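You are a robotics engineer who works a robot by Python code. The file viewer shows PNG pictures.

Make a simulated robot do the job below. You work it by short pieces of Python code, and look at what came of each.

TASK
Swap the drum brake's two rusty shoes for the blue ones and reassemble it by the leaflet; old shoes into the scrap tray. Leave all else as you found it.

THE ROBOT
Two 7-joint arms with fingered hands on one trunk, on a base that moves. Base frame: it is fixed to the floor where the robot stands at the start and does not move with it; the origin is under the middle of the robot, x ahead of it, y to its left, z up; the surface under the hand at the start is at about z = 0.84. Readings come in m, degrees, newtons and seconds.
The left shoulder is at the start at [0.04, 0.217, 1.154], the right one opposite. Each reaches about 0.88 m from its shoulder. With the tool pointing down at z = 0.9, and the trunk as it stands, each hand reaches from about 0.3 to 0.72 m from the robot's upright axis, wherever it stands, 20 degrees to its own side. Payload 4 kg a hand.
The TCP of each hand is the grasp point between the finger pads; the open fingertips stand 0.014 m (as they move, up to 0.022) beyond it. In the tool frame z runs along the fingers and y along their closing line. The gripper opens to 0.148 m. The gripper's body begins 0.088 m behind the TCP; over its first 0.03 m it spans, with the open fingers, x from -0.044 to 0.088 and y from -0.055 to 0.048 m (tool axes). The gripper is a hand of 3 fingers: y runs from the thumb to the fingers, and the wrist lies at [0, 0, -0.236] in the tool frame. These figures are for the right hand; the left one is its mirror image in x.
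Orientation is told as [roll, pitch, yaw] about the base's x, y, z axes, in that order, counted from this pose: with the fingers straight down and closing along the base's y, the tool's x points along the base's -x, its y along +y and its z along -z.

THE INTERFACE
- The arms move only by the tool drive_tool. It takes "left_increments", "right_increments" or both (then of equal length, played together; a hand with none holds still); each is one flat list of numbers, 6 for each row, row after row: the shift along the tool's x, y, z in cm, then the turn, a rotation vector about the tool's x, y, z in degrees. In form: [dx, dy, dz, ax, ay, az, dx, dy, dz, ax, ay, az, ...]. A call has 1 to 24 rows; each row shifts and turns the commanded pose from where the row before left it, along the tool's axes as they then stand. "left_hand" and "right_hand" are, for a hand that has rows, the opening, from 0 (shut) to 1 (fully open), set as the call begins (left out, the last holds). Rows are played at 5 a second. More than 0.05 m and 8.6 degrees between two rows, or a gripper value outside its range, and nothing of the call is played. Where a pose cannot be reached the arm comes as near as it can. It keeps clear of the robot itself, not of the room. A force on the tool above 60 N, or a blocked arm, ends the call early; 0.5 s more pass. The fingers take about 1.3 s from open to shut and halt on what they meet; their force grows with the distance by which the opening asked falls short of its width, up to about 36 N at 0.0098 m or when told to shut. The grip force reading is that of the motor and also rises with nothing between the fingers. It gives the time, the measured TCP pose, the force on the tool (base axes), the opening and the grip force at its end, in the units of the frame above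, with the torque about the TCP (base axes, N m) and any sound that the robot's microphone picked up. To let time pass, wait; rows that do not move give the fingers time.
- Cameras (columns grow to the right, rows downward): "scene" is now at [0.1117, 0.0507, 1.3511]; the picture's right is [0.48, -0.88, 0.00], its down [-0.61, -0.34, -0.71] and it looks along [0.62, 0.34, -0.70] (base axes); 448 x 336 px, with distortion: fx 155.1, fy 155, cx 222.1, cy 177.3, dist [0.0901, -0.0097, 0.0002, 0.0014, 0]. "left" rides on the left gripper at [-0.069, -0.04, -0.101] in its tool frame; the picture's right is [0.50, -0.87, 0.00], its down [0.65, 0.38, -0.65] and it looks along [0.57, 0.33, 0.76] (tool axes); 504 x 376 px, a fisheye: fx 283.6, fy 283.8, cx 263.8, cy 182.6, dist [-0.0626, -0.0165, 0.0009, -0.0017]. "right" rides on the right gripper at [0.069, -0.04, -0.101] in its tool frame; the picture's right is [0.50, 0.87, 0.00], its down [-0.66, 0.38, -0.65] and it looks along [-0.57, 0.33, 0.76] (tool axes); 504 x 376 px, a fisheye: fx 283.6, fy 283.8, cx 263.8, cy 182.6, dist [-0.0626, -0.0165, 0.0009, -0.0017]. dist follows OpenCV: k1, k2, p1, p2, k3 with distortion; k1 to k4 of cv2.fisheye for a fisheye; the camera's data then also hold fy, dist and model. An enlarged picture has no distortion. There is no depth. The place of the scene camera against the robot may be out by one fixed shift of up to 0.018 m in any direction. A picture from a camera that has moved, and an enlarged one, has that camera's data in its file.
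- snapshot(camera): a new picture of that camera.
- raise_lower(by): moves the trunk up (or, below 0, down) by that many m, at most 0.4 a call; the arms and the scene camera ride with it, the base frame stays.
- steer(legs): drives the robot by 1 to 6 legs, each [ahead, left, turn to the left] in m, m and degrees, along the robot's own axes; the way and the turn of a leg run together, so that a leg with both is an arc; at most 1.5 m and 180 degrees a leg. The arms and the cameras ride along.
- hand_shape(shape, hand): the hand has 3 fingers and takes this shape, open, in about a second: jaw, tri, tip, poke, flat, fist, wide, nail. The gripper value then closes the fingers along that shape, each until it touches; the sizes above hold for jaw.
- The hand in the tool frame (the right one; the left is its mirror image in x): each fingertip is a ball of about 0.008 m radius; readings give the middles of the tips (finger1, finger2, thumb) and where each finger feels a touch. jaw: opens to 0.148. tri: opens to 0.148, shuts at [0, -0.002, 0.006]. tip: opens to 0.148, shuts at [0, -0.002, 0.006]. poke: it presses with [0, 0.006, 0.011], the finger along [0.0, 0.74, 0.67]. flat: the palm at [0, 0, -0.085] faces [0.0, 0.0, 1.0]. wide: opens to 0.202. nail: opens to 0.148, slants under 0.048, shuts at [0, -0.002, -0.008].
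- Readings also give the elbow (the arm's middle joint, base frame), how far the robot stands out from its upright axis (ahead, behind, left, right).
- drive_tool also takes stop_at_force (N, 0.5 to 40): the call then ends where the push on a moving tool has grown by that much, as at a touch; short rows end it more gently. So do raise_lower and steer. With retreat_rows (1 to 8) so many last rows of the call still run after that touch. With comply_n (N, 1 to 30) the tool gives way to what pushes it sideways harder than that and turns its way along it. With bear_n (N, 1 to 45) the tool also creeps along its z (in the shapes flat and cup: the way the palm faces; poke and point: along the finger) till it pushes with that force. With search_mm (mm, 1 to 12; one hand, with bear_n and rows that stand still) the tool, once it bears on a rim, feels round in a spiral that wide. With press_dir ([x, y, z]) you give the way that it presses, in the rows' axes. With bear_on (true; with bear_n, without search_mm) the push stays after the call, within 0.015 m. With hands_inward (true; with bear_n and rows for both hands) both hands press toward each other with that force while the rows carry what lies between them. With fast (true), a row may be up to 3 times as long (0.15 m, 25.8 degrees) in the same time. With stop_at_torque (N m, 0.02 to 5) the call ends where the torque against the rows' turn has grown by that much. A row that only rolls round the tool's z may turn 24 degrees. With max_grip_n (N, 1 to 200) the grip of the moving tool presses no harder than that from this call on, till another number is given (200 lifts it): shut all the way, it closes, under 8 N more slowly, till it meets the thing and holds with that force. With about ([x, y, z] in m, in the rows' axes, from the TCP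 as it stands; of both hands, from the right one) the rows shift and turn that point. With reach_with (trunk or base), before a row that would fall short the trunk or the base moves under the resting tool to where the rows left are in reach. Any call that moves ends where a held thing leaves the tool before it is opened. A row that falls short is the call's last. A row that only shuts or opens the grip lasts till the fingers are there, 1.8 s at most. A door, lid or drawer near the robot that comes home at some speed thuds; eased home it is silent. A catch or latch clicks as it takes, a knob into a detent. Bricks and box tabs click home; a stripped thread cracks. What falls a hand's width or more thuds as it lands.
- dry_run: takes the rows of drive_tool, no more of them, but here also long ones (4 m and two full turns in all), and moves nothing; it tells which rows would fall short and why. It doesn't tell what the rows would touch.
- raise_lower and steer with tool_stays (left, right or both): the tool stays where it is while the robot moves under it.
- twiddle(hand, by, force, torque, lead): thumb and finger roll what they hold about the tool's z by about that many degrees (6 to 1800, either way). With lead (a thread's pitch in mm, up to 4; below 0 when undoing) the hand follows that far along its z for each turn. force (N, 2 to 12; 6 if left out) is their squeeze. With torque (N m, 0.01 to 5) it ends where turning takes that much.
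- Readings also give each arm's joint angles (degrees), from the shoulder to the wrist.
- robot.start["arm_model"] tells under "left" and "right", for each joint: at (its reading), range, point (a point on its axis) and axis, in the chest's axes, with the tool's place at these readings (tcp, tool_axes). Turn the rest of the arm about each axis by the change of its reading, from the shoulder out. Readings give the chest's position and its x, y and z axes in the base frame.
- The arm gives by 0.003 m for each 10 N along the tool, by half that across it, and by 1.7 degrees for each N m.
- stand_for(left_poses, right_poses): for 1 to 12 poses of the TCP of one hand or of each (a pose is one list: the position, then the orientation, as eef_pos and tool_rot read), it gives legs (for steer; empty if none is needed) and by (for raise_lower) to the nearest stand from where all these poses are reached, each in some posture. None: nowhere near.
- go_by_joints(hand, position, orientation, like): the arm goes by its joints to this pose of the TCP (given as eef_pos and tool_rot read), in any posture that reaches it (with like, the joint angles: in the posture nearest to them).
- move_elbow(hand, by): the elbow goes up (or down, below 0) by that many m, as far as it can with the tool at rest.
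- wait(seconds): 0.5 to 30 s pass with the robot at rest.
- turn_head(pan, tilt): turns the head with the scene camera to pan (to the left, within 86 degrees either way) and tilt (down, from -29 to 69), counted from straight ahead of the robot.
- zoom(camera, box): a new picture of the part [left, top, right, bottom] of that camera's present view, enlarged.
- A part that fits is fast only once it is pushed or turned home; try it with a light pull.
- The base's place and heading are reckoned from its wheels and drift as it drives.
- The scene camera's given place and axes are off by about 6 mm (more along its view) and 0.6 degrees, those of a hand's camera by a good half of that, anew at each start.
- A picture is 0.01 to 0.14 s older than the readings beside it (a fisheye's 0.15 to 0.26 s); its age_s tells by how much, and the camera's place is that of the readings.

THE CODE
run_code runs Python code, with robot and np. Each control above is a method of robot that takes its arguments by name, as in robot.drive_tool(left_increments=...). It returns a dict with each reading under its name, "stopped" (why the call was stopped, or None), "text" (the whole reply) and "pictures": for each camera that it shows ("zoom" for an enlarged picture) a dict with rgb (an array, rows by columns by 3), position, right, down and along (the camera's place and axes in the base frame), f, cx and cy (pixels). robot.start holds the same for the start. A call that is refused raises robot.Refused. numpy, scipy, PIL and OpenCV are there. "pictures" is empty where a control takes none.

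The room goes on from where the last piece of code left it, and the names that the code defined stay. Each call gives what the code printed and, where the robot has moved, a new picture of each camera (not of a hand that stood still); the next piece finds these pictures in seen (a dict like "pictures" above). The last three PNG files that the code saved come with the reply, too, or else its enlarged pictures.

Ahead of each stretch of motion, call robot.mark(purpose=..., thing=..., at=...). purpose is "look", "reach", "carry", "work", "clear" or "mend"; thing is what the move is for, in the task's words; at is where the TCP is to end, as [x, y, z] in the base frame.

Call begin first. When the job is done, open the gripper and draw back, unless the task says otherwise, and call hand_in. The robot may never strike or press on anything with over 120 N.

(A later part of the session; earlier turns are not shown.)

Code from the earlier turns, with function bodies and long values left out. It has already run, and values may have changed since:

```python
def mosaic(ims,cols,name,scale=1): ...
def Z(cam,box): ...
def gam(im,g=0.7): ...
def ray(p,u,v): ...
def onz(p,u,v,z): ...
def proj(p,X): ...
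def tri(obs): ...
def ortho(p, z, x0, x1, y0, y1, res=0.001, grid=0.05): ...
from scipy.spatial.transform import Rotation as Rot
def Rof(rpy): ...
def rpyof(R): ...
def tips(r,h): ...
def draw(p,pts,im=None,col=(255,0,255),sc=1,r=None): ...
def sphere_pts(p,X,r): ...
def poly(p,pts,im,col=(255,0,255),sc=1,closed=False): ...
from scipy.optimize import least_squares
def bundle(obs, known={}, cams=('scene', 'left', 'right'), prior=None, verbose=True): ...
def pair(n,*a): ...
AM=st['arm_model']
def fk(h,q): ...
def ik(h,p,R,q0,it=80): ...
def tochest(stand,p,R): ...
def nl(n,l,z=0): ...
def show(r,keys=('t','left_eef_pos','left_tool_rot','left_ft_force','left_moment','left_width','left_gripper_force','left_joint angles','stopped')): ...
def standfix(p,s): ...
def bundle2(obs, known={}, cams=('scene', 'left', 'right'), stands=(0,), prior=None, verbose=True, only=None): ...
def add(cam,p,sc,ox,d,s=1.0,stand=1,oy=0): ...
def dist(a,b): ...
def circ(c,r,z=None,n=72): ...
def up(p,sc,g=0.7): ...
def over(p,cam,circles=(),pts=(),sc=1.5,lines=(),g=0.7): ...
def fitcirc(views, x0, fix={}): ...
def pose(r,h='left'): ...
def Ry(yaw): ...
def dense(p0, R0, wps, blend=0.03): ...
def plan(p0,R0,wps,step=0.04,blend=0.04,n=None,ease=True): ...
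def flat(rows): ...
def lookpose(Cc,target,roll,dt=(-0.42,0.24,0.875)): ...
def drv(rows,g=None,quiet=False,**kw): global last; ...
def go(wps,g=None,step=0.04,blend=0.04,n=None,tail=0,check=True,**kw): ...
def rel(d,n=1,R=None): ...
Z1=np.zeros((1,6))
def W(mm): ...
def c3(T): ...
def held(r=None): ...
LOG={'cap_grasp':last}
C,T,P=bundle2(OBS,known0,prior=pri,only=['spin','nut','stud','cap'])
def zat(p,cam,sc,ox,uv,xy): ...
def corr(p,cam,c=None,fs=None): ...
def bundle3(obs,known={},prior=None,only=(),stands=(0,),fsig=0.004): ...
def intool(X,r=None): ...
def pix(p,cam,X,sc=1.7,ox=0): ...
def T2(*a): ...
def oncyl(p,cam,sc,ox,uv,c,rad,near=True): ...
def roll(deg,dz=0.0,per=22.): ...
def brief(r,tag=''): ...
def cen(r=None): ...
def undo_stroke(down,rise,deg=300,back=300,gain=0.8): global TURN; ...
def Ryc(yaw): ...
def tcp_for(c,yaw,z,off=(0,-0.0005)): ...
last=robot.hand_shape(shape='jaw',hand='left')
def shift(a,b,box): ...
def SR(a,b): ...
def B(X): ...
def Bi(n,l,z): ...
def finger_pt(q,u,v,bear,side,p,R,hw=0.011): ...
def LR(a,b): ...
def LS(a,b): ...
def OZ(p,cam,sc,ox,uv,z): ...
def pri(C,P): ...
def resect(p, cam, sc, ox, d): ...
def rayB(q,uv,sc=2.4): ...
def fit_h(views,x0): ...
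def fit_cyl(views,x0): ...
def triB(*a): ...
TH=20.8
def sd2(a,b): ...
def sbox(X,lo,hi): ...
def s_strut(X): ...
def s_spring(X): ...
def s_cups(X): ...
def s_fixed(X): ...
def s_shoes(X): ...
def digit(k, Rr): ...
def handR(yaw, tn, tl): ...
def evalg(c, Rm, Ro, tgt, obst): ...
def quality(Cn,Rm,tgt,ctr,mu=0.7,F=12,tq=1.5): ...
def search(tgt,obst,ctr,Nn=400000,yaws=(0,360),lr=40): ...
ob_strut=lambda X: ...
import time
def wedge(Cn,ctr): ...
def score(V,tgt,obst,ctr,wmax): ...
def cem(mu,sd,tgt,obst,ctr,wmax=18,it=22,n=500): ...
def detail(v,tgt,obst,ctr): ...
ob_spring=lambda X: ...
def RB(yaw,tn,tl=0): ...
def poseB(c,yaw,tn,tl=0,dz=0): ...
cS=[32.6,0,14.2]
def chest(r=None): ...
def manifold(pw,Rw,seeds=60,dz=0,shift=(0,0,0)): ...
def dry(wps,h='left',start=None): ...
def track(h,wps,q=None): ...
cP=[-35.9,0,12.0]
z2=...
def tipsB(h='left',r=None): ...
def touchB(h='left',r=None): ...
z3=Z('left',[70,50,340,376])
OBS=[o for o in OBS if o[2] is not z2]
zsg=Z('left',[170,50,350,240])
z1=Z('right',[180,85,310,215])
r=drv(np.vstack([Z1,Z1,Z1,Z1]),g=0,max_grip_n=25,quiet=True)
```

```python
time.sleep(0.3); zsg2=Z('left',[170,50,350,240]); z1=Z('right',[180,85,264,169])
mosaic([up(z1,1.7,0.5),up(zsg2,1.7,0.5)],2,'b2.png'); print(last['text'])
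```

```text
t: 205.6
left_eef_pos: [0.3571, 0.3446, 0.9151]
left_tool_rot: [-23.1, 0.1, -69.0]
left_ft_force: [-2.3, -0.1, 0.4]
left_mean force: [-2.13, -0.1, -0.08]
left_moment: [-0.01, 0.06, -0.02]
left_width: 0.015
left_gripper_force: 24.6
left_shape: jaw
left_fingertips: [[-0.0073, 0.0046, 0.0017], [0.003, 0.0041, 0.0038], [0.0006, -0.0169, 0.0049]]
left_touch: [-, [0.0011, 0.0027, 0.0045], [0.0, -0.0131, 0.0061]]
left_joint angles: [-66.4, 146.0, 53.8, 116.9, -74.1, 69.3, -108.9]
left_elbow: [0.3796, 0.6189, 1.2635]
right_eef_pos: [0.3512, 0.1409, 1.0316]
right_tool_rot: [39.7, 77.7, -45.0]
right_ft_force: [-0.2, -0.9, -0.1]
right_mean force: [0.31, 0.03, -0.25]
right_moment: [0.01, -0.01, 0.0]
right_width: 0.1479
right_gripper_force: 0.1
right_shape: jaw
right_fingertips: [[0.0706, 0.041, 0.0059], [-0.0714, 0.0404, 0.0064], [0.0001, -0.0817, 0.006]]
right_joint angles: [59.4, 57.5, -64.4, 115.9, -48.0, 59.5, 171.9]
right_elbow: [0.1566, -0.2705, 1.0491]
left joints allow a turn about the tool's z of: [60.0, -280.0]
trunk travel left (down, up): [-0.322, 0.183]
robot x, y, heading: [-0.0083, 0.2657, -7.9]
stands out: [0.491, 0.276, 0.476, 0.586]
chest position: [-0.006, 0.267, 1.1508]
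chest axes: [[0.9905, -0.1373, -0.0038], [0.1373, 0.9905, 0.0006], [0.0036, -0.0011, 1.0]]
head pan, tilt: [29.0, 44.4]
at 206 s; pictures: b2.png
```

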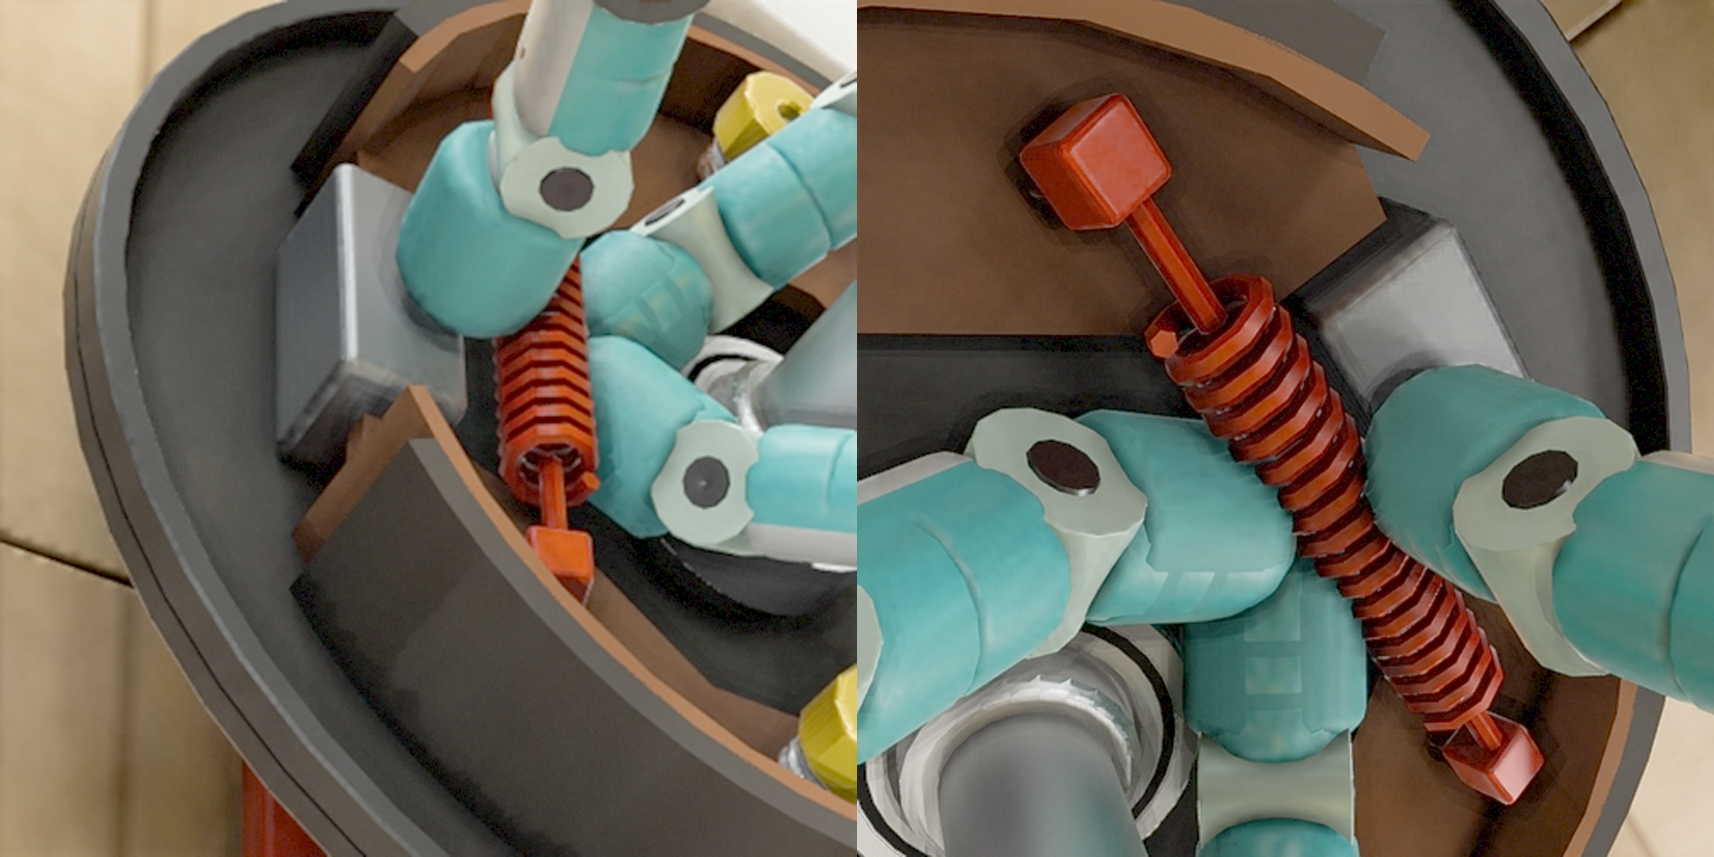

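```python
def Bm(X): return np.round(B(X)*1000-[0,0,900],1)
X,e=T2((zsg2,'left',1.7,857,(1118,152)),(z1,'right',1.7,0,(565,558))); print('sprR now',Bm(X),e)
X,e=T2((zsg,'left',1.5,756,(987,141)),(z1,'right',1.7,0,(565,558))); print('(mixed)',Bm(X),e)
print('was',pix(zsg2,'left',[P['sprR'],P['sprL'],P['rimRnearI'] if 'rimRnearI' in P else P['webR1']],ox=857),pix(z1,'right',[P['sprR'],P['cupL']]))
print(pix(zsg2,'left',[Bi(-0.0658,-0.0289,0.9183),Bi(-0.0678,-0.030,0.9183)],ox=857),'seen (1415,160) (1431,136)')
zS3=Z('scene',[199,188,274,246]); mosaic([over(zS3,'scene',sc=2.4,pts=[P['sprR'],P['sprL'],P['cupL'],P['cupR']],g=0.5)],1,'b3.png')
```

```text
sprR now [-44.1 -43.8  13.3] [0.0005, 0.0005]
(mixed) [-43.1 -43.5  12.5] [0.0002, 0.0002]
was [[1072.6  189.9]
 [1488.7  775.2]
 [ 824.   345.6]] [[587.9 568.2]
 [799.3 111. ]]
[[1424.7  158. ]
 [1437.5  132.7]] seen (1415,160) (1431,136)
at 206 s; pictures: b3.png
```

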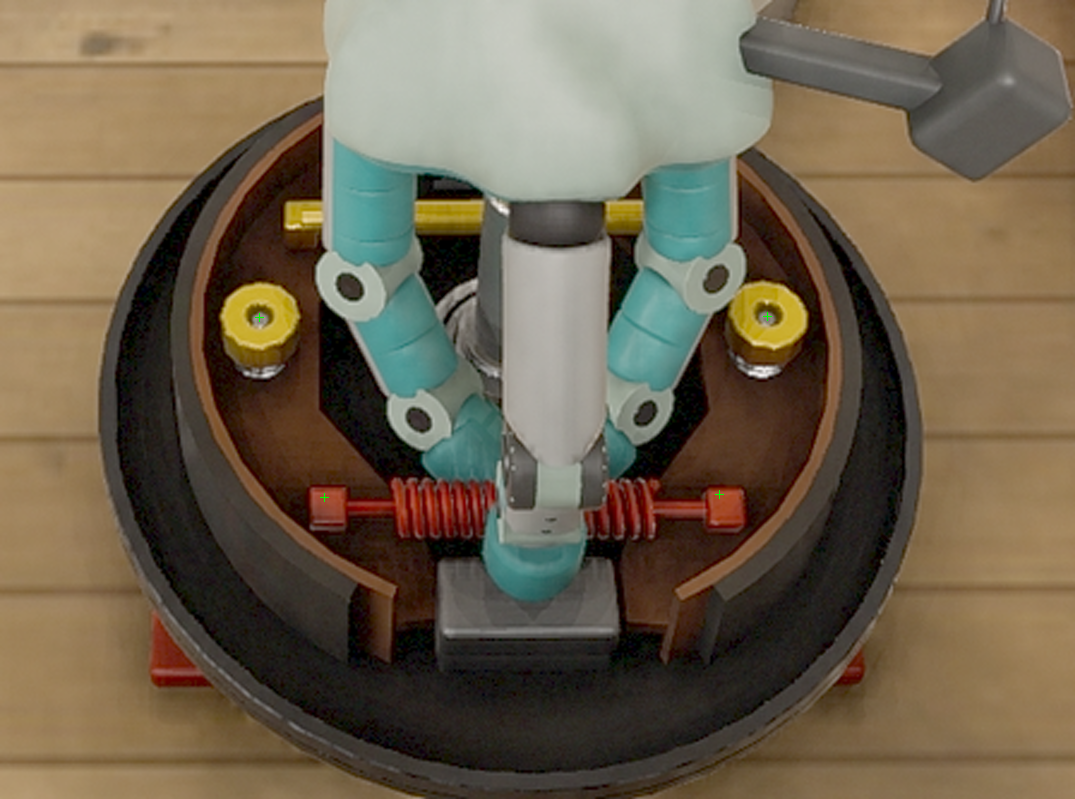

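```python
robot.mark(purpose='carry',thing='return spring',at=[0.6,0.478,0.87])
r=drv(np.vstack([rel([0.001,0.0004,0.008],4),rel([0,0,0.016],4)]),stop_at_force=8,quiet=True); brief(r); print(tipsB(),touchB(),r['left_fingertips'])
time.sleep(0.3); zs4=Z('left',[170,50,350,240]); z1=Z('right',[185,70,285,170]); zS3=Z('scene',[199,188,274,246])
mosaic([up(z1,1.7,0.5),up(zs4,1.7,0.5)],2,'b2.png'); mosaic([up(zS3,2.4,0.5)],1,'b3.png')
```

```text
t 207.9 [0.3603, 0.3434, 0.9395] [-23.0, 0.0, -69.0] F [0.4, 0.5, -0.6] M [-0.03, -0.02, -0.01] w 0.0151 g 25.3 q7 -110.5  
[[-29.9  -7.6  36.2]
 [-30.4   1.7  34. ]
 [-50.6  -0.8  41.6]] [None, [-32.7, -1.9, 35.4], [-46.9, -1.4, 40.5]] [[-0.0063, 0.0042, 0.0018], [0.003, 0.0047, 0.004], [0.0006, -0.0169, 0.0049]]
at 208 s; pictures: scene, left, b2.png, b3.png
```

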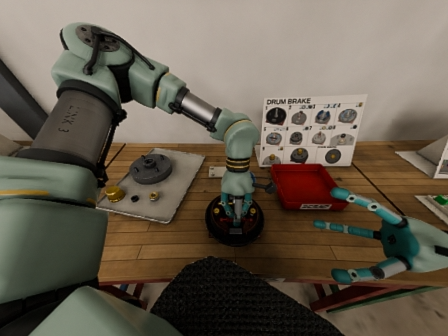

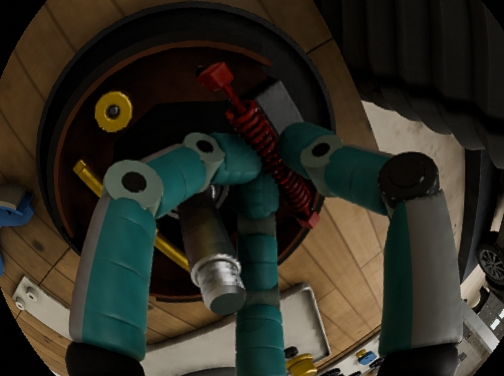

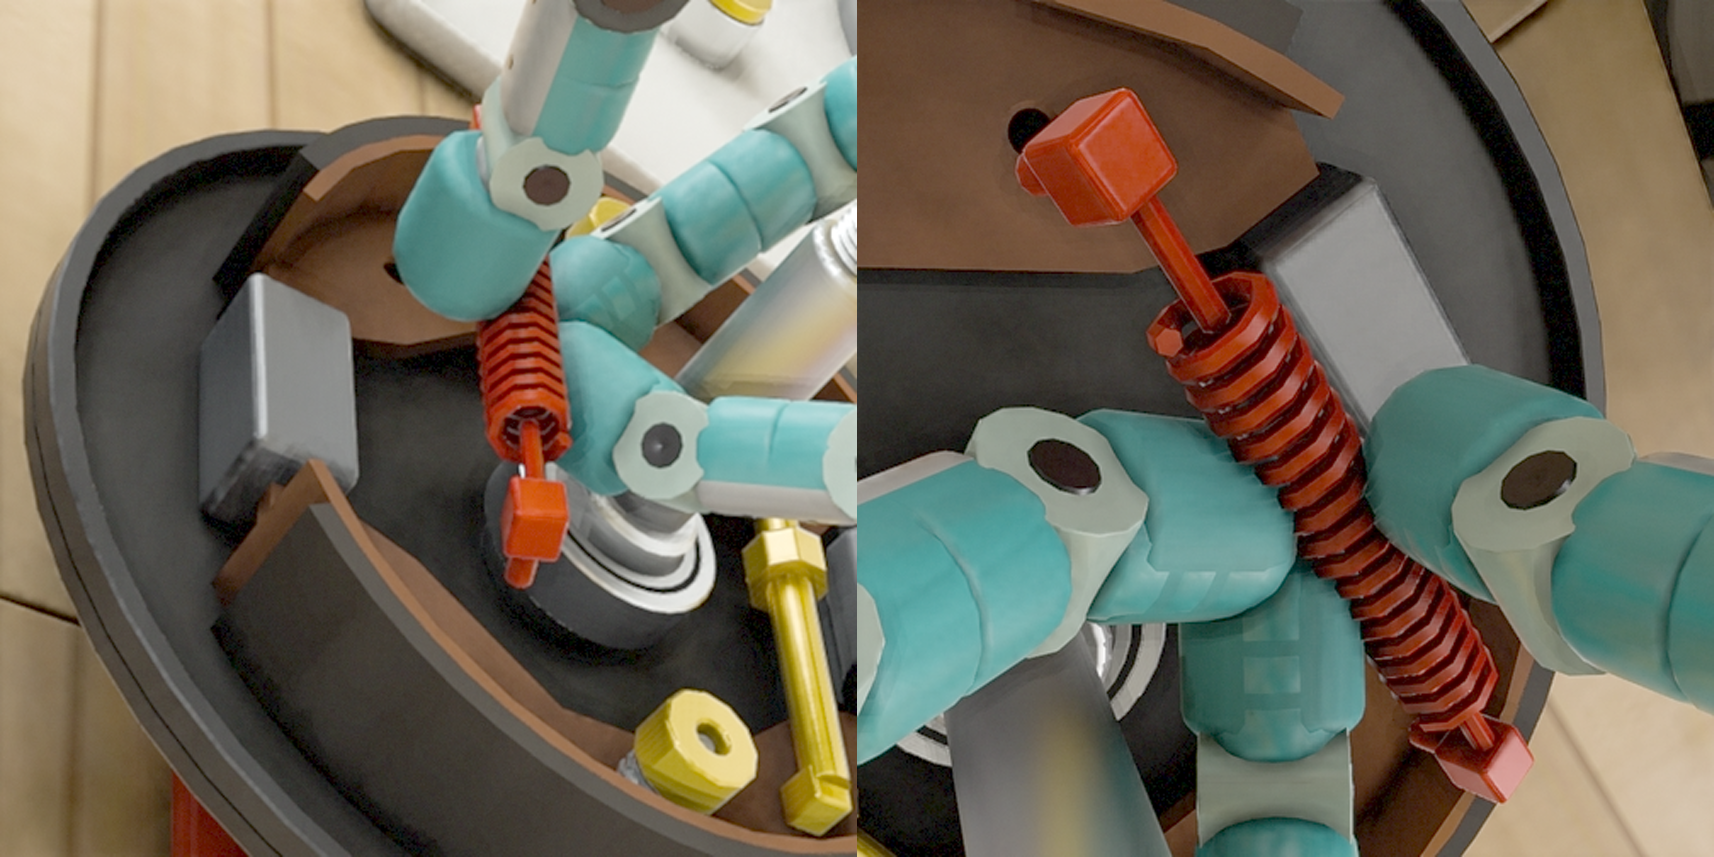

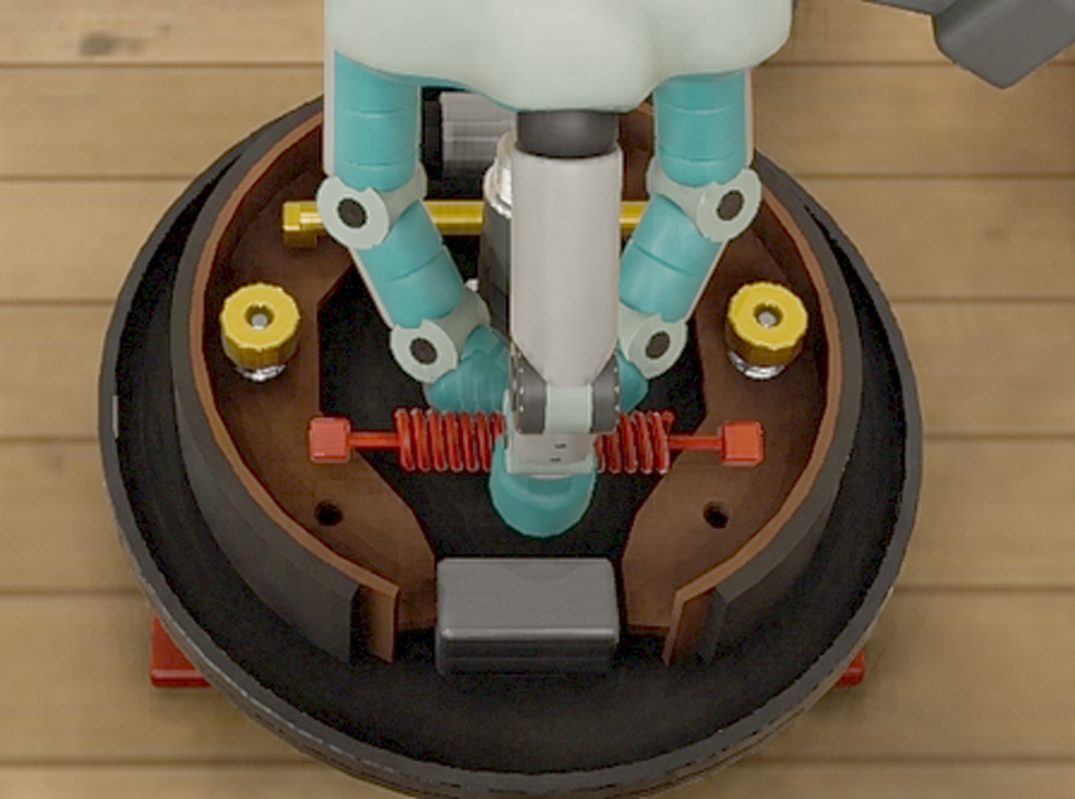

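```python
def fitpose(views,x0,sig=None):
    # views: (corrected pic,scale,ox,weight,[(model point,(u,v))]); x: position + rotvec
    def f(x):
        Rm=Rot.from_rotvec(x[3:]).as_matrix(); r=[]
        for q,sc,ox,w,pp in views:
            X=np.array([a for a,b in pp])/1000@Rm.T+x[:3]; uv=(np.array([b for a,b in pp],float)-[ox,0]+0.5)/sc-0.5
            r.append(((proj(q,X)-uv)*w).ravel())
        return np.concatenate(r)
    s=least_squares(f,x0,x_scale=0.01); return s.x[:3],Rot.from_rotvec(s.x[3:]).as_matrix(),np.round(np.hypot(*s.fun.reshape(-1,2).T),1)
RzB=Rot.from_euler('z',TH,degrees=True).as_matrix()
for nm,a,b in [('top +n -l',(1064,152),(564,520)),('top -n -l',(1128,90),(520,516)),('top -n +l',(1177,167),(519,479)),('top +n +l',(1123,224),(563,482)),('bot +n -l',(1022,153),(557,561)),('pin',(1028,180),(519,580))]:
    X,e=T2((zs4,'left',1.7,857,a),(z1,'right',1.7,0,b)); print(nm,Bm(X),e)
h=4.0;H=9.3
vs=[(corr(zs4,'left'),1.7,857,1,[((h,-47,H),(1064,152)),((-h,-47,H),(1128,90)),((-h,-39,H),(1177,167)),((h,-39,H),(1123,224)),((h,-47,0),(1022,153)),((h,-39,0),(1076,222)),((h,39,H),(1476,768)),((-h,39,H),(1517,725)),((-h,47,H),(1533,762)),((h,47,H),(1501,802))]),
    (corr(z1,'right'),1.7,0,0.7,[((h,-47,H),(564,520)),((-h,-47,H),(520,516)),((-h,-39,H),(519,479)),((h,-39,H),(563,482)),((h,-47,0),(557,561)),((-h,-47,0),(507,555))]),
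    (corr(zS3,'scene'),2.4,0,1,[((0,43,H),(329,439)),((0,-43,H),(742,443))])]
ps,Rs,e=fitpose(vs,np.concatenate([Bi(-0.04,0,0.928),[0,0,np.radians(TH)]])); print(Bm(ps),Rot.from_matrix(RzB.T@Rs).as_euler('xyz',degrees=True),e)
print('pin px',pix(zs4,'left',ps+np.array([[0,-43,-6],[0,43,-6]])/1000@Rs.T,ox=857),pix(z1,'right',ps+np.array([[0,-43,-6]])/1000@Rs.T))
p,R=pose(last); INH={'spring':(R.T@(ps-p),R.T@Rs)}; print(INH['spring'][0]*1000)
```

```text
top +n -l [-38.9 -46.6  38.2] [0.0003, 0.0003]
top -n -l [-45.9 -47.6  36.9] [0.0002, 0.0002]
top -n +l [-45.7 -40.5  37.3] [0.0004, 0.0004]
top +n +l [-39.1 -39.7  39.1] [0.0001, 0.0001]
bot +n -l [-36.  -47.7  31.9] [0.0, 0.0]
pin [-35.6 -43.8  22.3] [0.0002, 0.0002]
[-38.7  -0.7  29.2] [ -0.4353 -17.7359  -1.16  ] [5.  2.9 5.  4.  2.7 4.9 0.4 2.2 3.2 1.9 3.3 2.2 4.2 1.9 2.9 3.5 0.6 1.4]
pin px [[1051.2  167.5]
 [1427.9  723.9]] [[512.4 570. ]]
[ 0.6515 -1.1116 11.6692]
at 208 s; pictures: none, as the robot has not moved
```

```python
def spring_views(h,H,PL):
    a,b=43+h,43-h
    return [(corr(zs4,'left'),1.7,857,1,[((h,-a,H),(1064,152)),((-h,-a,H),(1128,90)),((-h,-b,H),(1177,167)),((h,-b,H),(1123,224)),((h,-a,0),(1022,153)),((h,-b,0),(1076,222)),((h,b,H),(1476,768)),((-h,b,H),(1517,725)),((-h,a,H),(1533,762)),((h,a,H),(1501,802)),((0,-43,-PL),(1030,178)),((0,43,-PL),(1421,735))]),
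    (corr(z1,'right'),1.7,0,0.7,[((h,-a,H),(564,520)),((-h,-a,H),(520,516)),((-h,-b,H),(519,479)),((h,-b,H),(563,482)),((h,-a,0),(557,561)),((-h,-a,0),(507,555)),((0,-43,-PL),(519,580))]),
    (corr(zS3,'scene'),2.4,0,1,[((0,43,H),(329,439)),((0,-43,H),(742,443))])]
best=min(((np.sum(fitpose(spring_views(h,H,PL),np.concatenate([ps,Rot.from_matrix(Rs).as_rotvec()]))[2]**2),h,H,PL) for h in (3.5,3.75) for H in (7,7.5,8,8.5) for PL in (7,8,9))); print(best)
ps,Rs,e=fitpose(spring_views(*best[1:]),np.concatenate([ps,Rot.from_matrix(Rs).as_rotvec()])); print(Bm(ps),Rot.from_matrix(RzB.T@Rs).as_euler('xyz',degrees=True),e)
INH['spring']=(R.T@(ps-p),R.T@Rs); SH,SPL=best[2],best[3]
def hand_for(name,po,Ro):
    t,Q=INH[name]; Rh=Ro@Q.T; return np.array(po)-Rh@t,Rh
def objpose(name,r=None,h='left'):
    p,R=pose(r or last,h); t,Q=INH[name]; return p+R@t,R@Q
hc=(P['p02']+P['p03'])/2; hang=np.degrees(np.arctan2(*(P['p02']-P['p03'])[1::-1]))-90; print(hc,hang)
Rz=lambda a:Rot.from_euler('z',a,degrees=True).as_matrix()
for a in (hang,hang+180):
    hp,hR=hand_for('spring',hc+[0,0,0.02],Rz(a)); print(a,hp,rpyof(hR),hR[:,2],'wrist',hp-0.236*hR[:,2])
```

```text
(np.float64(121.35000000000001), 3.75, 7.5, 9)
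[-38.6  -0.8  31.1] [  0.1084 -22.9002  -1.3043] [5.5 1.1 2.5 3.1 1.2 4.  2.6 2.3 1.6 1.9 2.2 3.7 2.2 1.4 2.6 0.9 1.4 1.  0.5 0.1 1.5]
[0.6085 0.481  0.8533] 20.964048154813966
20.964048154813966 [0.6164 0.4835 0.8789] [-45.8958   0.477  -67.6502] [-0.6663 -0.2677 -0.6959] wrist [0.7737 0.5467 1.0431]
200.96404815481395 [0.6006 0.4784 0.8789] [-45.8958   0.477  112.3498] [ 0.6663  0.2677 -0.6959] wrist [0.4434 0.4152 1.0431]
at 208 s; pictures: none, as the robot has not moved
```

```python
def Rob(a,rollv=0): return Rz(a)@Rot.from_euler('y',rollv,degrees=True).as_matrix()
p,R=pose(last); cp,cA=chest()
upw=(p+[0,0,0.085],R)
for lean in (0,-6,-10,-14,-18,-23):
    hp,hR=hand_for('spring',hc+[0,0,0.003],Rob(hang+180,lean))
    midw=(np.array([0.50,0.43,1.01]),Ry(20))
    print(lean,np.round(rpyof(hR),1),dry([upw,midw,(hp+[0,0,0.06],hR),(hp,hR)]).split('\n')[0][:230])
```

```text
0 [-45.9   0.5 112.3] left hand would fall short: row 4 (row 4: joint 1, 2 at its end (1 is at the shoulder); short by 0.044 m and 0.0 degrees; another posture of the arm reaches the last pose; with reach_with the robot looks for a place from which the
-6 [-39.9   0.3 112.4] left hand would fall short: row 4 (row 4: joint 1, 2 at its end (1 is at the shoulder); short by 0.026 m and 0.0 degrees; another posture of the arm reaches the last pose; with reach_with the robot looks for a place from which the
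-10 [-35.9   0.2 112.4] left hand would fall short: row 4 (row 4: joint 1, 2 at its end (1 is at the shoulder); short by 0.017 m and 0.0 degrees; another posture of the arm reaches the last pose; with reach_with the robot looks for a place from which the
-14 [-31.9   0.1 112.4] left hand would fall short: row 4 (row 4: joint 1, 2 at its end (1 is at the shoulder); short by 0.009 m and 0.0 degrees; another posture of the arm reaches the last pose; with reach_with the robot looks for a place from which the
-18 [-27.9   0.  112.4] left hand would fall short: row 4 (row 4: joint 1, 2 at its end (1 is at the shoulder); short by 0.004 m and 0.0 degrees; another posture of the arm reaches the last pose; with reach_with the robot looks for a place from which the
-23 [-22.9  -0.1 112.4] every row is in reach
at 208 s; pictures: scene
```

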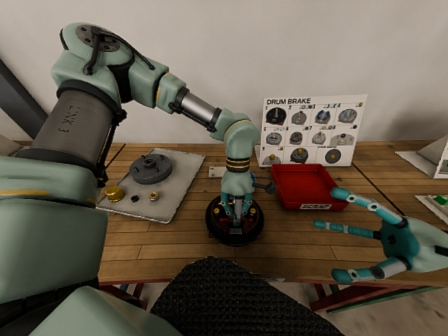

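```python
def ikw(h,ps,q0,dz=0,mg=0.5):
    pc=cA.T@(ps[0]-cp-[0,0,dz]); Rc=cA.T@ps[1]; q=np.array(q0,float); rg=np.array(AM[h]['range']); lo,hi=rg[:,0]+mg,rg[:,1]-mg
    def f(q):
        t,Rt,_,_=fk(h,q); m=np.maximum(0,15-np.minimum(q-lo,hi-q))
        return np.concatenate([(pc-t)*1000,200*Rot.from_matrix(Rc@Rt.T).as_rotvec(),0.02*m,0.002*(q-q0)])
    s=least_squares(f,np.clip(q,lo+.1,hi-.1),bounds=(lo,hi)); return np.round(s.x),round(float(np.linalg.norm(s.fun[:6])),1)
qL0=np.array([-55,135,50,100,-110,75,60.]); qR0=np.array([110,-11,-117,118,-152,78,95.])
for dz in (0,-0.06,-0.10,-0.14):
    print('dz',dz)
    for lean in (0,-8): print('  holder',lean,ikw('left',hand_for('spring',hc+[0,0,0.003],Rob(hang+180,lean)),qL0,dz))
    print('  spring',ikw('left',poseB(cP,-90,-23),np.array(last['left_joint angles']),dz))
    print('  cupL',ikw('left',(Bi(0,0.058,0.925),Ry(110)),qL0,dz),'high',ikw('left',(Bi(0,0.0,1.06),Ry(141)),qL0,dz))
    print('  shoe1',ikw('left',(np.array([0.605,0.33,0.868]),Ry(201)),qL0+[0,0,0,0,0,0,100],dz))
    print('  R strut',ikw('right',poseB(cS,90,40),qR0,dz),ikw('right',poseB(cS,90,40,dz=0.1),qR0,dz))
```

```text
dz 0
  holder 0 (array([ -65.,  146.,   30.,  116., -160.,   69.,  116.]), 26.8)
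  holder -8 (array([ -65.,  146.,   33.,  112., -147.,   64.,  109.]), 15.6)
  spring (array([ -65.,  146.,   52.,  116.,  -72.,   68., -111.]), 0.0)
  cupL (array([ -57.,  140.,   48.,  134., -103.,   70.,   92.]), 0.0) high (array([-53., 144.,  72., 120., -91.,  96., 107.]), 0.0)
  shoe1 (array([-65., 146.,  45.,  97., -86.,  50., 158.]), 85.6)
  R strut (array([ 110.,  -11., -117.,  118., -152.,   78.,   96.]), 0.0) (array([ 120.,   -6., -106.,  119., -136.,   78.,   85.]), 0.0)
dz -0.06
  holder 0 (array([ -65.,  146.,   39.,  117., -157.,   82.,  105.]), 0.0)
  holder -8 (array([ -63.,  145.,   41.,  113., -143.,   75.,   97.]), 0.0)
  spring (array([ -59.,  145.,   55.,  116.,  -68.,   76., -114.]), 0.0)
  cupL (array([-53., 137.,  58., 132., -96.,  82.,  83.]), 0.0) high (array([-52., 144.,  80., 114., -92., 109.,  99.]), 0.0)
  shoe1 (array([-65., 146.,  54.,  94., -89.,  64., 152.]), 67.1)
  R strut (array([ 115.,   -8., -109.,  119., -143.,   79.,   88.]), 0.0) (array([ 125.,   -3.,  -99.,  116., -128.,   80.,   76.]), 0.0)
dz -0.1
  holder 0 (array([ -60.,  145.,   41.,  118., -153.,   84.,  100.]), 0.0)
  holder -8 (array([ -60.,  143.,   45.,  113., -140.,   79.,   90.]), 0.0)
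  spring (array([ -56.,  144.,   59.,  114.,  -68.,   84., -116.]), 0.0)
  cupL (array([-52., 135.,  65., 130., -94.,  91.,  77.]), 0.0) high (array([-51., 145.,  84., 109., -94., 118.,  93.]), 0.0)
  shoe1 (array([-65., 146.,  60.,  91., -91.,  73., 148.]), 59.1)
  R strut (array([ 120.,   -6., -106.,  119., -136.,   78.,   85.]), 0.0) (array([ 127.,   -1.,  -95.,  113., -122.,   82.,   70.]), 0.0)
dz -0.14
  holder 0 (array([ -57.,  142.,   47.,  118., -149.,   88.,   91.]), 0.0)
  holder -8 (array([ -57.,  141.,   49.,  113., -136.,   83.,   83.]), 0.0)
  spring (array([ -55.,  143.,   65.,  112.,  -69.,   92., -118.]), 0.0)
  cupL (array([-51., 134.,  72., 127., -93., 100.,  72.]), 0.0) high (array([-48., 146.,  86., 103., -95., 125.,  87.]), 0.0)
  shoe1 (array([-65., 146.,  66.,  88., -94.,  83., 144.]), 54.5)
  R strut (array([ 123.,   -4., -101.,  117., -130.,   79.,   79.]), 0.0) (array([ 129.,   -0.,  -91.,  109., -118.,   85.,   63.]), 0.0)
at 208 s; pictures: none, as the robot has not moved
```

```python
qB=np.array([105,40,-100,110,-130,95,60.])
for dz in (0,-0.06,-0.10):
    print('dz',dz)
    for lean in (0,-8,-14): print('  holder',lean,ikw('left',hand_for('spring',hc+[0,0,0.003],Rob(hang+180,lean)),qB,dz))
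    print('  spring',ikw('left',poseB(cP,-90,-20),qB-[0,0,0,0,0,0,170],dz))
    print('  cupL',ikw('left',(Bi(0,0.058,0.925),Ry(110)),qB,dz),'high',ikw('left',(Bi(0,0.0,1.06),Ry(141)),qB,dz))
    print('  shoe1',ikw('left',(np.array([0.605,0.33,0.868]),Ry(201)),qB+[0,0,0,0,0,0,100],dz),'scrap',ikw('left',(np.array([0.60,0.17,0.90]),Ry(170)),qB+[0,0,0,0,0,0,100],dz))
    print('  shoeR',ikw('left',(Bi(0,-0.075,0.917),Ry(201)),qB+[0,0,0,0,0,0,100],dz),'shoeL',ikw('left',(Bi(0,0.075,0.917),Ry(21)),qB,dz))
    print('  tray',ikw('left',(np.array([0.356,0.75,0.843]),Ry(120)),qB,dz),'drum',ikw('left',(np.array([0.52,0.79,0.9]),Ry(141)),qB,dz))
```

```text
dz 0
  holder 0 (array([ 108.,   31., -144.,  114., -163.,   81.,  112.]), 0.0)
  holder -8 (array([ 105.,   37., -133.,  110., -153.,   79.,   97.]), 0.0)
  holder -14 (array([  98.,   43., -119.,  106., -149.,   84.,   81.]), 0.0)
  spring (array([  91.,   41.,  -93.,  118., -102.,   98., -106.]), 0.0)
  cupL (array([  98.,   48.,  -98.,  134., -119.,  102.,   81.]), 0.0) high (array([ 111.,   38.,  -87.,  120., -107.,  116.,  104.]), 0.0)
  shoe1 (array([  90.,   22., -100.,   69., -116.,   97.,  136.]), 0.0) scrap (array([  92.,   -3.,  -99.,   43., -114.,  102.,  102.]), 0.0)
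  shoeR (array([  78.,   25.,  -74.,  115., -144.,  132.,  158.]), 0.0) shoeL (array([ 107.,   50., -111.,  136., -115.,   91.,   -4.]), 0.0)
  tray (array([  94.,   96., -108.,  113., -123.,   92.,   28.]), 0.0) drum (array([  99.,   72., -106.,   72., -116.,  100.,   27.]), 0.0)
dz -0.06
  holder 0 (array([ 112.,   36., -136.,  117., -159.,   87.,  100.]), 0.0)
  holder -8 (array([ 109.,   41., -126.,  113., -149.,   86.,   87.]), 0.0)
  holder -14 (array([  99.,   45., -109.,  108., -149.,   95.,   70.]), 0.0)
  spring (array([  97.,   41.,  -90.,  118.,  -96.,  104., -107.]), 0.0)
  cupL (array([ 106.,   48.,  -95.,  132., -111.,  107.,   77.]), 0.0) high (array([ 118.,   37.,  -86.,  114., -103.,  122.,   97.]), 0.0)
  shoe1 (array([  96.,   22., -100.,   70., -114.,  103.,  133.]), 0.0) scrap (array([  97.,   -3.,  -99.,   43., -113.,  108.,   98.]), 0.0)
  shoeR (array([  86.,   25.,  -73.,  114., -137.,  134.,  158.]), 0.0) shoeL (array([ 113.,   51., -104.,  135., -108.,   99.,  -10.]), 0.0)
  tray (array([  97.,   98.,  -99.,  114., -126.,  108.,   20.]), 0.0) drum (array([ 108.,   72., -108.,   71., -120.,  111.,   21.]), 0.0)
dz -0.1
  holder 0 (array([ 117.,   38., -134.,  118., -155.,   88.,   95.]), 0.0)
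  holder -8 (array([ 110.,   44., -118.,  113., -149.,   93.,   78.]), 0.0)
  holder -14 (array([ 104.,   46., -108.,  109., -145.,   98.,   67.]), 0.0)
  spring (array([ 101.,   40.,  -88.,  116.,  -93.,  108., -109.]), 0.0)
  cupL (array([ 111.,   48.,  -93.,  130., -107.,  111.,   74.]), 0.0) high (array([ 123.,   35.,  -87.,  109., -102.,  127.,   92.]), 0.0)
  shoe1 (array([ 100.,   22., -100.,   69., -113.,  107.,  131.]), 0.0) scrap (array([ 101.,   -4.,  -99.,   40., -112.,  113.,   94.]), 0.0)
  shoeR (array([  92.,   25.,  -73.,  112., -131.,  134.,  158.]), 0.0) shoeL (array([ 116.,   51., -100.,  132., -104.,  105.,  -14.]), 0.0)
  tray (array([  99.,   97.,  -93.,  114., -128.,  118.,   15.]), 0.0) drum (array([ 115.,   71., -111.,   70., -123.,  118.,   17.]), 0.0)
at 208 s; pictures: none, as the robot has not moved
```

```python
p,R=pose(last); upw=(p+[0,0,0.11],R)
hp,hR=hand_for('spring',hc+[0,0,0.003],Rob(hang+180,-7)); tgt=(hp+[0,0,0.13],hR)
qa,_=ikw('left',upw,np.array(last['left_joint angles'])); qb,_=ikw('left',tgt,np.array([108,38,-120,105,-135,88,85.])); print(qa,qb)
for u in np.linspace(0,1,11):
    t,Rt,pts,_=fk('left',qa+u*(qb-qa)); print(round(u,1),cp+cA@t,np.round((cA@Rt)[:,2],2),'elbow',np.round(cp+cA@pts[3],2))
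```

```text
[ -55.  144.   64.  112.  -68.   90. -117.] [ 118.   42. -124.  114. -143.   90.   80.]
0.0 [0.3591 0.3387 1.0525] [-0.36 -0.14 -0.92] elbow [0.35 0.63 1.32]
0.1 [0.4149 0.4553 1.0703] [-0.13 -0.11 -0.98] elbow [0.27 0.7  1.35]
0.2 [0.4288 0.567  1.0775] [ 0.03 -0.1  -0.99] elbow [0.2  0.75 1.34]
0.3 [0.4197 0.6477 1.0541] [ 0.11 -0.12 -0.99] elbow [0.14 0.8  1.3 ]
0.4 [0.4129 0.6811 1.0041] [ 0.15 -0.18 -0.97] elbow [0.12 0.83 1.24]
0.5 [0.423  0.6662 0.948 ] [ 0.16 -0.24 -0.96] elbow [0.13 0.83 1.17]
0.6 [0.449  0.6165 0.9066] [ 0.15 -0.27 -0.95] elbow [0.17 0.82 1.12]
0.7 [0.4825 0.5538 0.8902] [ 0.16 -0.24 -0.96] elbow [0.23 0.79 1.11]
0.8 [0.5182 0.5004 0.8988] [ 0.23 -0.13 -0.96] elbow [0.29 0.75 1.13]
0.9 [0.5572 0.4727 0.9322] [ 0.38  0.03 -0.92] elbow [0.34 0.71 1.19]
1.0 [0.5997 0.4774 0.9972] [ 0.58  0.23 -0.78] elbow [0.35 0.66 1.27]
at 208 s; pictures: none, as the robot has not moved
```

```python
p,R=pose(last)
drv(plan(p,R,[(p+[0,0,0.125],R)],step=0.04),quiet=True); brief(last)
hp,hR=hand_for('spring',hc+[0,0,0.003],Rob(hang+180,-7)); tgt=(np.array([hp[0],hp[1],1.06]),hR)
qb,e=ikw('left',tgt,np.array([130,35,-125,110,-125,85,85.])); print(qb,e)
qa=np.array(last['left_joint angles']); print([round(float((cp+cA@fk('left',qa+u*(qb-qa))[0])[2]),3) for u in np.linspace(0,1,11)])
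try:
    r=robot.go_by_joints(hand='left',position=[float(v) for v in tgt[0]],orientation=[float(v) for v in rpyof(tgt[1])],like=[float(v) for v in qb]); last=r; show(r); print(r['left_fingertips'])
except robot.Refused as e: print('refused',e)
```

```text
t 209.3 [0.3584, 0.3436, 1.0658] [-23.0, 0.0, -69.0] F [0.2, 0.9, -0.3] M [-0.01, 0.0, 0.0] w 0.0151 g 24.9 q7 -119.2  
[ 131.   38. -132.  111. -130.   84.   78.] 0.0
[1.068, 1.092, 1.099, 1.073, 1.021, 0.97, 0.937, 0.929, 0.944, 0.983, 1.06]
refused it found no way there; nothing moved
at 209 s; pictures: scene, left
```

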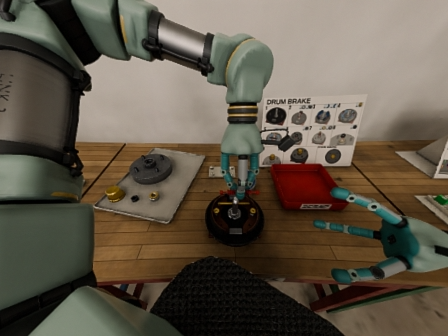

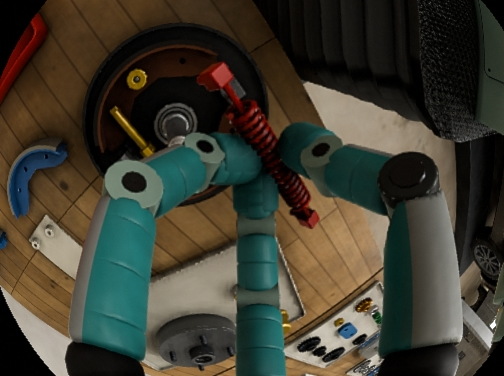

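```python
def jpath(qa,qb):
    X=np.array([cp+cA@fk('left',qa+u*(qb-qa))[0] for u in np.linspace(0,1,21)]); a,b=X[0],X[-1]; d=(b-a)/np.linalg.norm(b-a)
    s=np.clip((X-a)@d,0,np.linalg.norm(b-a)); return round(float(np.linalg.norm(X-a-s[:,None]*d,axis=1).max()),3),round(float(min(a[2],b[2])-X[:,2].min()),3),round(float(X[:,2].min()),3),round(float(X[:,2].max()),3)
cp,cA=chest(); p,R=pose(last)
for M,yaw in [((0.42,0.62,1.06),0),((0.42,0.68,1.06),20),((0.45,0.72,1.06),20),((0.42,0.74,1.06),30)]:
    qa,e,el=track('left',[(np.array(M),Ry(yaw))]); print(M,qa,e,np.round(el,2))
    for zt in (1.0,1.05):
      for like in ([131,38,-132,111,-130,84,78.],[105,45,-100,111,-145,105,60.]):
        qb,e=ikw('left',(np.array([hp[0],hp[1],zt]),hR),np.array(like)); print('    ',zt,qb,jpath(qa,qb))
```

```text
(0.42, 0.62, 1.06) [ -24.  115.   33.  112. -100.  106.  -82.] 0.0001 [0.19 0.78 1.3 ]
     1.0 [ 123.   39. -132.  113. -138.   83.   84.] (0.154, 0.117, 0.88, 1.061)
     1.0 [ 111.   45. -113.  113. -149.   99.   72.] (0.151, 0.107, 0.895, 1.061)
     1.05 [ 130.   39. -132.  112. -131.   84.   79.] (0.147, 0.139, 0.91, 1.061)
     1.05 [ 112.   46. -105.  112. -149.  107.   62.] (0.137, 0.126, 0.925, 1.061)
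(0.42, 0.68, 1.06) [ -17.  109.   27.  106. -107.  114.  -75.] 0.0002 [0.17 0.8  1.27]
     1.0 [ 123.   39. -132.  113. -138.   83.   84.] (0.153, 0.119, 0.879, 1.062)
     1.0 [ 111.   45. -113.  113. -149.   99.   72.] (0.147, 0.109, 0.893, 1.062)
     1.05 [ 130.   39. -132.  112. -131.   84.   79.] (0.151, 0.142, 0.907, 1.062)
     1.05 [ 112.   46. -105.  112. -149.  107.   62.] (0.136, 0.129, 0.922, 1.062)
(0.45, 0.72, 1.06) [ -21.  111.   26.   95. -107.  112.  -85.] 0.0 [0.18 0.8  1.28]
     1.0 [ 123.   39. -132.  113. -138.   83.   84.] (0.175, 0.137, 0.861, 1.06)
     1.0 [ 111.   45. -113.  113. -149.   99.   72.] (0.165, 0.125, 0.877, 1.06)
     1.05 [ 130.   39. -132.  112. -131.   84.   79.] (0.169, 0.16, 0.889, 1.06)
     1.05 [ 112.   46. -105.  112. -149.  107.   62.] (0.152, 0.145, 0.906, 1.06)
(0.42, 0.74, 1.06) [ -11.  105.   22.   98. -115.  121.  -80.] 0.0 [0.15 0.81 1.25]
     1.0 [ 123.   39. -132.  113. -138.   83.   84.] (0.154, 0.12, 0.877, 1.063)
     1.0 [ 111.   45. -113.  113. -149.   99.   72.] (0.146, 0.11, 0.892, 1.063)
     1.05 [ 130.   39. -132.  112. -131.   84.   79.] (0.154, 0.145, 0.904, 1.063)
     1.05 [ 112.   46. -105.  112. -149.  107.   62.] (0.139, 0.131, 0.92, 1.063)
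at 209 s; pictures: none, as the robot has not moved
```

```python
out=[]
for M in [(0.42,0.68,1.02),(0.38,0.70,1.02),(0.40,0.74,1.0),(0.36,0.66,1.02)]:
    qa,e,el=track('left',[(np.array([0.37,0.45,1.06]),Ry(-40)),(np.array(M),Ry(30))]); print(M,qa,e,np.round(el,2))
    for tg,Rt in [(M,Ry(30)),((0.47,0.66,1.0),Ry(90)),((0.52,0.60,0.98),Ry(110)),((hp[0],hp[1],0.95),hR)]:
      for like in ([95,75,-95,105,-125,110,20.],[70,75,-70,105,-145,130,20.]):
        qb,e=ikw('left',(np.array(tg),Rt),np.array(like)); print('    ',np.round(tg,2),qb,jpath(qa,qb))
```

```text
(0.42, 0.68, 1.02) [ -19.  107.   24.  109. -107.  107.  -61.] 0.0 [0.17 0.81 1.26]
     [0.42 0.68 1.02] [ 115.   81.  -99.  109. -128.  130.  -71.] (0.067, 0.036, 0.983, 1.023)
     [0.42 0.68 1.02] [  92.   81.  -73.  109. -136.  139.  -76.] (0.064, 0.025, 0.992, 1.024)
     [0.47 0.66 1.  ] [ 108.   74.  -97.  101. -125.  123.   -7.] (0.069, 0.043, 0.958, 1.022)
     [0.47 0.66 1.  ] [  86.   73.  -70.  101. -138.  136.  -14.] (0.07, 0.031, 0.965, 1.022)
     [0.52 0.6  0.98] [ 101.   63.  -94.   95. -124.  117.   21.] (0.085, 0.055, 0.925, 1.022)
     [0.52 0.6  0.98] [  83.   62.  -68.   95. -142.  134.   11.] (0.083, 0.045, 0.935, 1.022)
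     [0.6  0.48 0.95] [ 110.   43. -122.  114. -150.   91.   82.] (0.144, 0.101, 0.848, 1.022)
     [0.6  0.48 0.95] [ 108.   43. -120.  114. -151.   93.   80.] (0.144, 0.097, 0.846, 1.022)
(0.38, 0.7, 1.02) [  -0.   97.   14.  114. -121.  124.  -69.] 0.0 [0.14 0.83 1.2 ]
     [0.38 0.7  1.02] [ 109.   88.  -89.  114. -133.  137.  -76.] (0.02, 0.011, 1.01, 1.022)
     [0.38 0.7  1.02] [  84.   88.  -63.  114. -135.  140.  -78.] (0.017, 0.008, 1.015, 1.022)
     [0.47 0.66 1.  ] [ 108.   74.  -97.  101. -125.  123.   -7.] (0.043, 0.032, 0.97, 1.022)
     [0.47 0.66 1.  ] [  86.   73.  -70.  101. -138.  136.  -14.] (0.038, 0.022, 0.974, 1.022)
     [0.52 0.6  0.98] [ 101.   63.  -94.   95. -124.  117.   21.] (0.061, 0.04, 0.94, 1.022)
     [0.52 0.6  0.98] [  83.   62.  -68.   95. -142.  134.   11.] (0.055, 0.032, 0.948, 1.022)
     [0.6  0.48 0.95] [ 110.   43. -122.  114. -150.   91.   82.] (0.108, 0.074, 0.875, 1.022)
     [0.6  0.48 0.95] [ 108.   43. -120.  114. -151.   93.   80.] (0.107, 0.071, 0.872, 1.022)
(0.4, 0.74, 1.0) [  -1.   95.   11.  106. -123.  121.  -77.] 0.0 [0.14 0.83 1.19]
     [0.4  0.74 1.  ] [ 105.   89.  -90.  106. -134.  132.  -82.] (0.014, 0.008, 0.99, 0.998)
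     [0.4  0.74 1.  ] [  80.   89.  -64.  106. -135.  133.  -83.] (0.012, 0.003, 0.994, 1.001)
     [0.47 0.66 1.  ] [ 108.   74.  -97.  101. -125.  123.   -7.] (0.044, 0.04, 0.958, 1.001)
     [0.47 0.66 1.  ] [  86.   73.  -70.  101. -138.  136.  -14.] (0.035, 0.034, 0.963, 0.998)
     [0.52 0.6  0.98] [ 101.   63.  -94.   95. -124.  117.   21.] (0.063, 0.053, 0.928, 0.998)
     [0.52 0.6  0.98] [  83.   62.  -68.   95. -142.  134.   11.] (0.055, 0.044, 0.936, 0.998)
     [0.6  0.48 0.95] [ 110.   43. -122.  114. -150.   91.   82.] (0.113, 0.089, 0.86, 0.998)
     [0.6  0.48 0.95] [ 108.   43. -120.  114. -151.   93.   80.] (0.112, 0.085, 0.858, 0.998)
(0.36, 0.66, 1.02) [  -4.   98.   19.  123. -117.  121.  -58.] 0.0 [0.14 0.83 1.21]
     [0.36 0.66 1.02] [ 110.   87.  -89.  123. -128.  136.  -65.] (0.022, 0.012, 1.009, 1.022)
     [0.36 0.66 1.02] [  85.   87.  -63.  123. -131.  139.  -67.] (0.019, 0.008, 1.013, 1.022)
     [0.47 0.66 1.  ] [ 108.   74.  -97.  101. -125.  123.   -7.] (0.04, 0.03, 0.972, 1.022)
     [0.47 0.66 1.  ] [  86.   73.  -70.  101. -138.  136.  -14.] (0.038, 0.02, 0.976, 1.022)
     [0.52 0.6  0.98] [ 101.   63.  -94.   95. -124.  117.   21.] (0.056, 0.037, 0.943, 1.022)
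     [0.52 0.6  0.98] [  83.   62.  -68.   95. -142.  134.   11.] (0.053, 0.029, 0.951, 1.022)
     [0.6  0.48 0.95] [ 110.   43. -122.  114. -150.   91.   82.] (0.104, 0.071, 0.878, 1.022)
     [0.6  0.48 0.95] [ 108.   43. -120.  114. -151.   93.   80.] (0.102, 0.067, 0.876, 1.022)
at 209 s; pictures: none, as the robot has not moved
```

```python
go([(np.array([0.36,0.48,1.06]),Ry(-30)),(np.array([0.36,0.66,1.02]),Ry(30))],step=0.048,quiet=True); brief(last); print(last['left_joint angles'])
cp,cA=chest(); tg=(np.array([0.53,0.585,0.995]),Ry(110)); qb,e=ikw('left',tg,np.array([98,60,-92,95,-126,118,25.])); print(qb,jpath(np.array(last['left_joint angles']),qb))
r=robot.go_by_joints(hand='left',position=[float(v) for v in tg[0]],orientation=[0,0,110],like=[float(v) for v in qb]); last=r; brief(r); print(r['left_joint angles'],r['left_fingertips'])
hp,hR=hand_for('spring',hc+[0,0,0.003],Rob(hang+180,-7))
print(dry([(hp+[0,0,0.06],hR),(hp,hR)]))
```

```text
Traceback (most recent call last):
  File "code80", line 2, in <module>
    go([(np.array([0.36,0.48,1.06]),Ry(-30)),(np.array([0.36,0.66,1.02]),Ry(30))],step=0.048,quiet=True); brief(last); print(last['left_joint angles'])
    ~~^^^^^^^^^^^^^^^^^^^^^^^^^^^^^^^^^^^^^^^^^^^^^^^^^^^^^^^^^^^^^^^^^^^^^^^^^^^^^^^^^^^^^^^^^^^^^^^^^^
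  File "code17", line 15, in go
    r=drv(rows,g,**kw); p,R=pose(r)
  File "code17", line 6, in drv
    r=robot.drive_tool(**a,**kw); last=r
Refused: row 2 steps farther than a row can; nothing moved
at 209 s; pictures: scene
```

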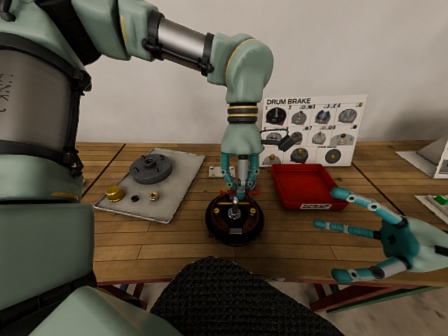

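```python
go([(np.array([0.36,0.48,1.06]),Ry(-30)),(np.array([0.36,0.66,1.02]),Ry(30))],step=0.044,quiet=True); brief(last); print(last['left_joint angles'])
cp,cA=chest(); tg=(np.array([0.53,0.585,0.995]),Ry(110)); qb,e=ikw('left',tg,np.array([98,60,-92,95,-126,118,25.])); print(qb,jpath(np.array(last['left_joint angles']),qb))
r=robot.go_by_joints(hand='left',position=[float(v) for v in tg[0]],orientation=[0,0,110],like=[float(v) for v in qb]); last=r; brief(r); print(r['left_joint angles'],r['left_fingertips'])
hp,hR=hand_for('spring',hc+[0,0,0.003],Rob(hang+180,-7))
print(dry([(hp+[0,0,0.06],hR),(hp,hR)]))
```

```text
rows 14 err mm [ 4.3  0.9 -1.9] deg [ 0.17  0.1  -0.5 ]
 t 213.1 [0.3643, 0.6609, 1.0181] [0.2, 0.0, 29.5] F [-0.5, -0.1, -0.4] M [-0.02, 0.03, 0.01] w 0.015 g 25.2 q7 -55.8  
[0.3, 101.1, 11.7, 123.2, -112.5, 115.0, -55.8]
[ 101.   60.  -92.   93. -125.  120.   21.] (0.062, 0.049, 0.948, 1.023)
Traceback (most recent call last):
  File "code81", line 4, in <module>
    r=robot.go_by_joints(hand='left',position=[float(v) for v in tg[0]],orientation=[0,0,110],like=[float(v) for v in qb]); last=r; brief(r); print(r['left_joint angles'],r['left_fingertips'])
Refused: it found no way there; nothing moved
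at 213 s; pictures: scene, left
```

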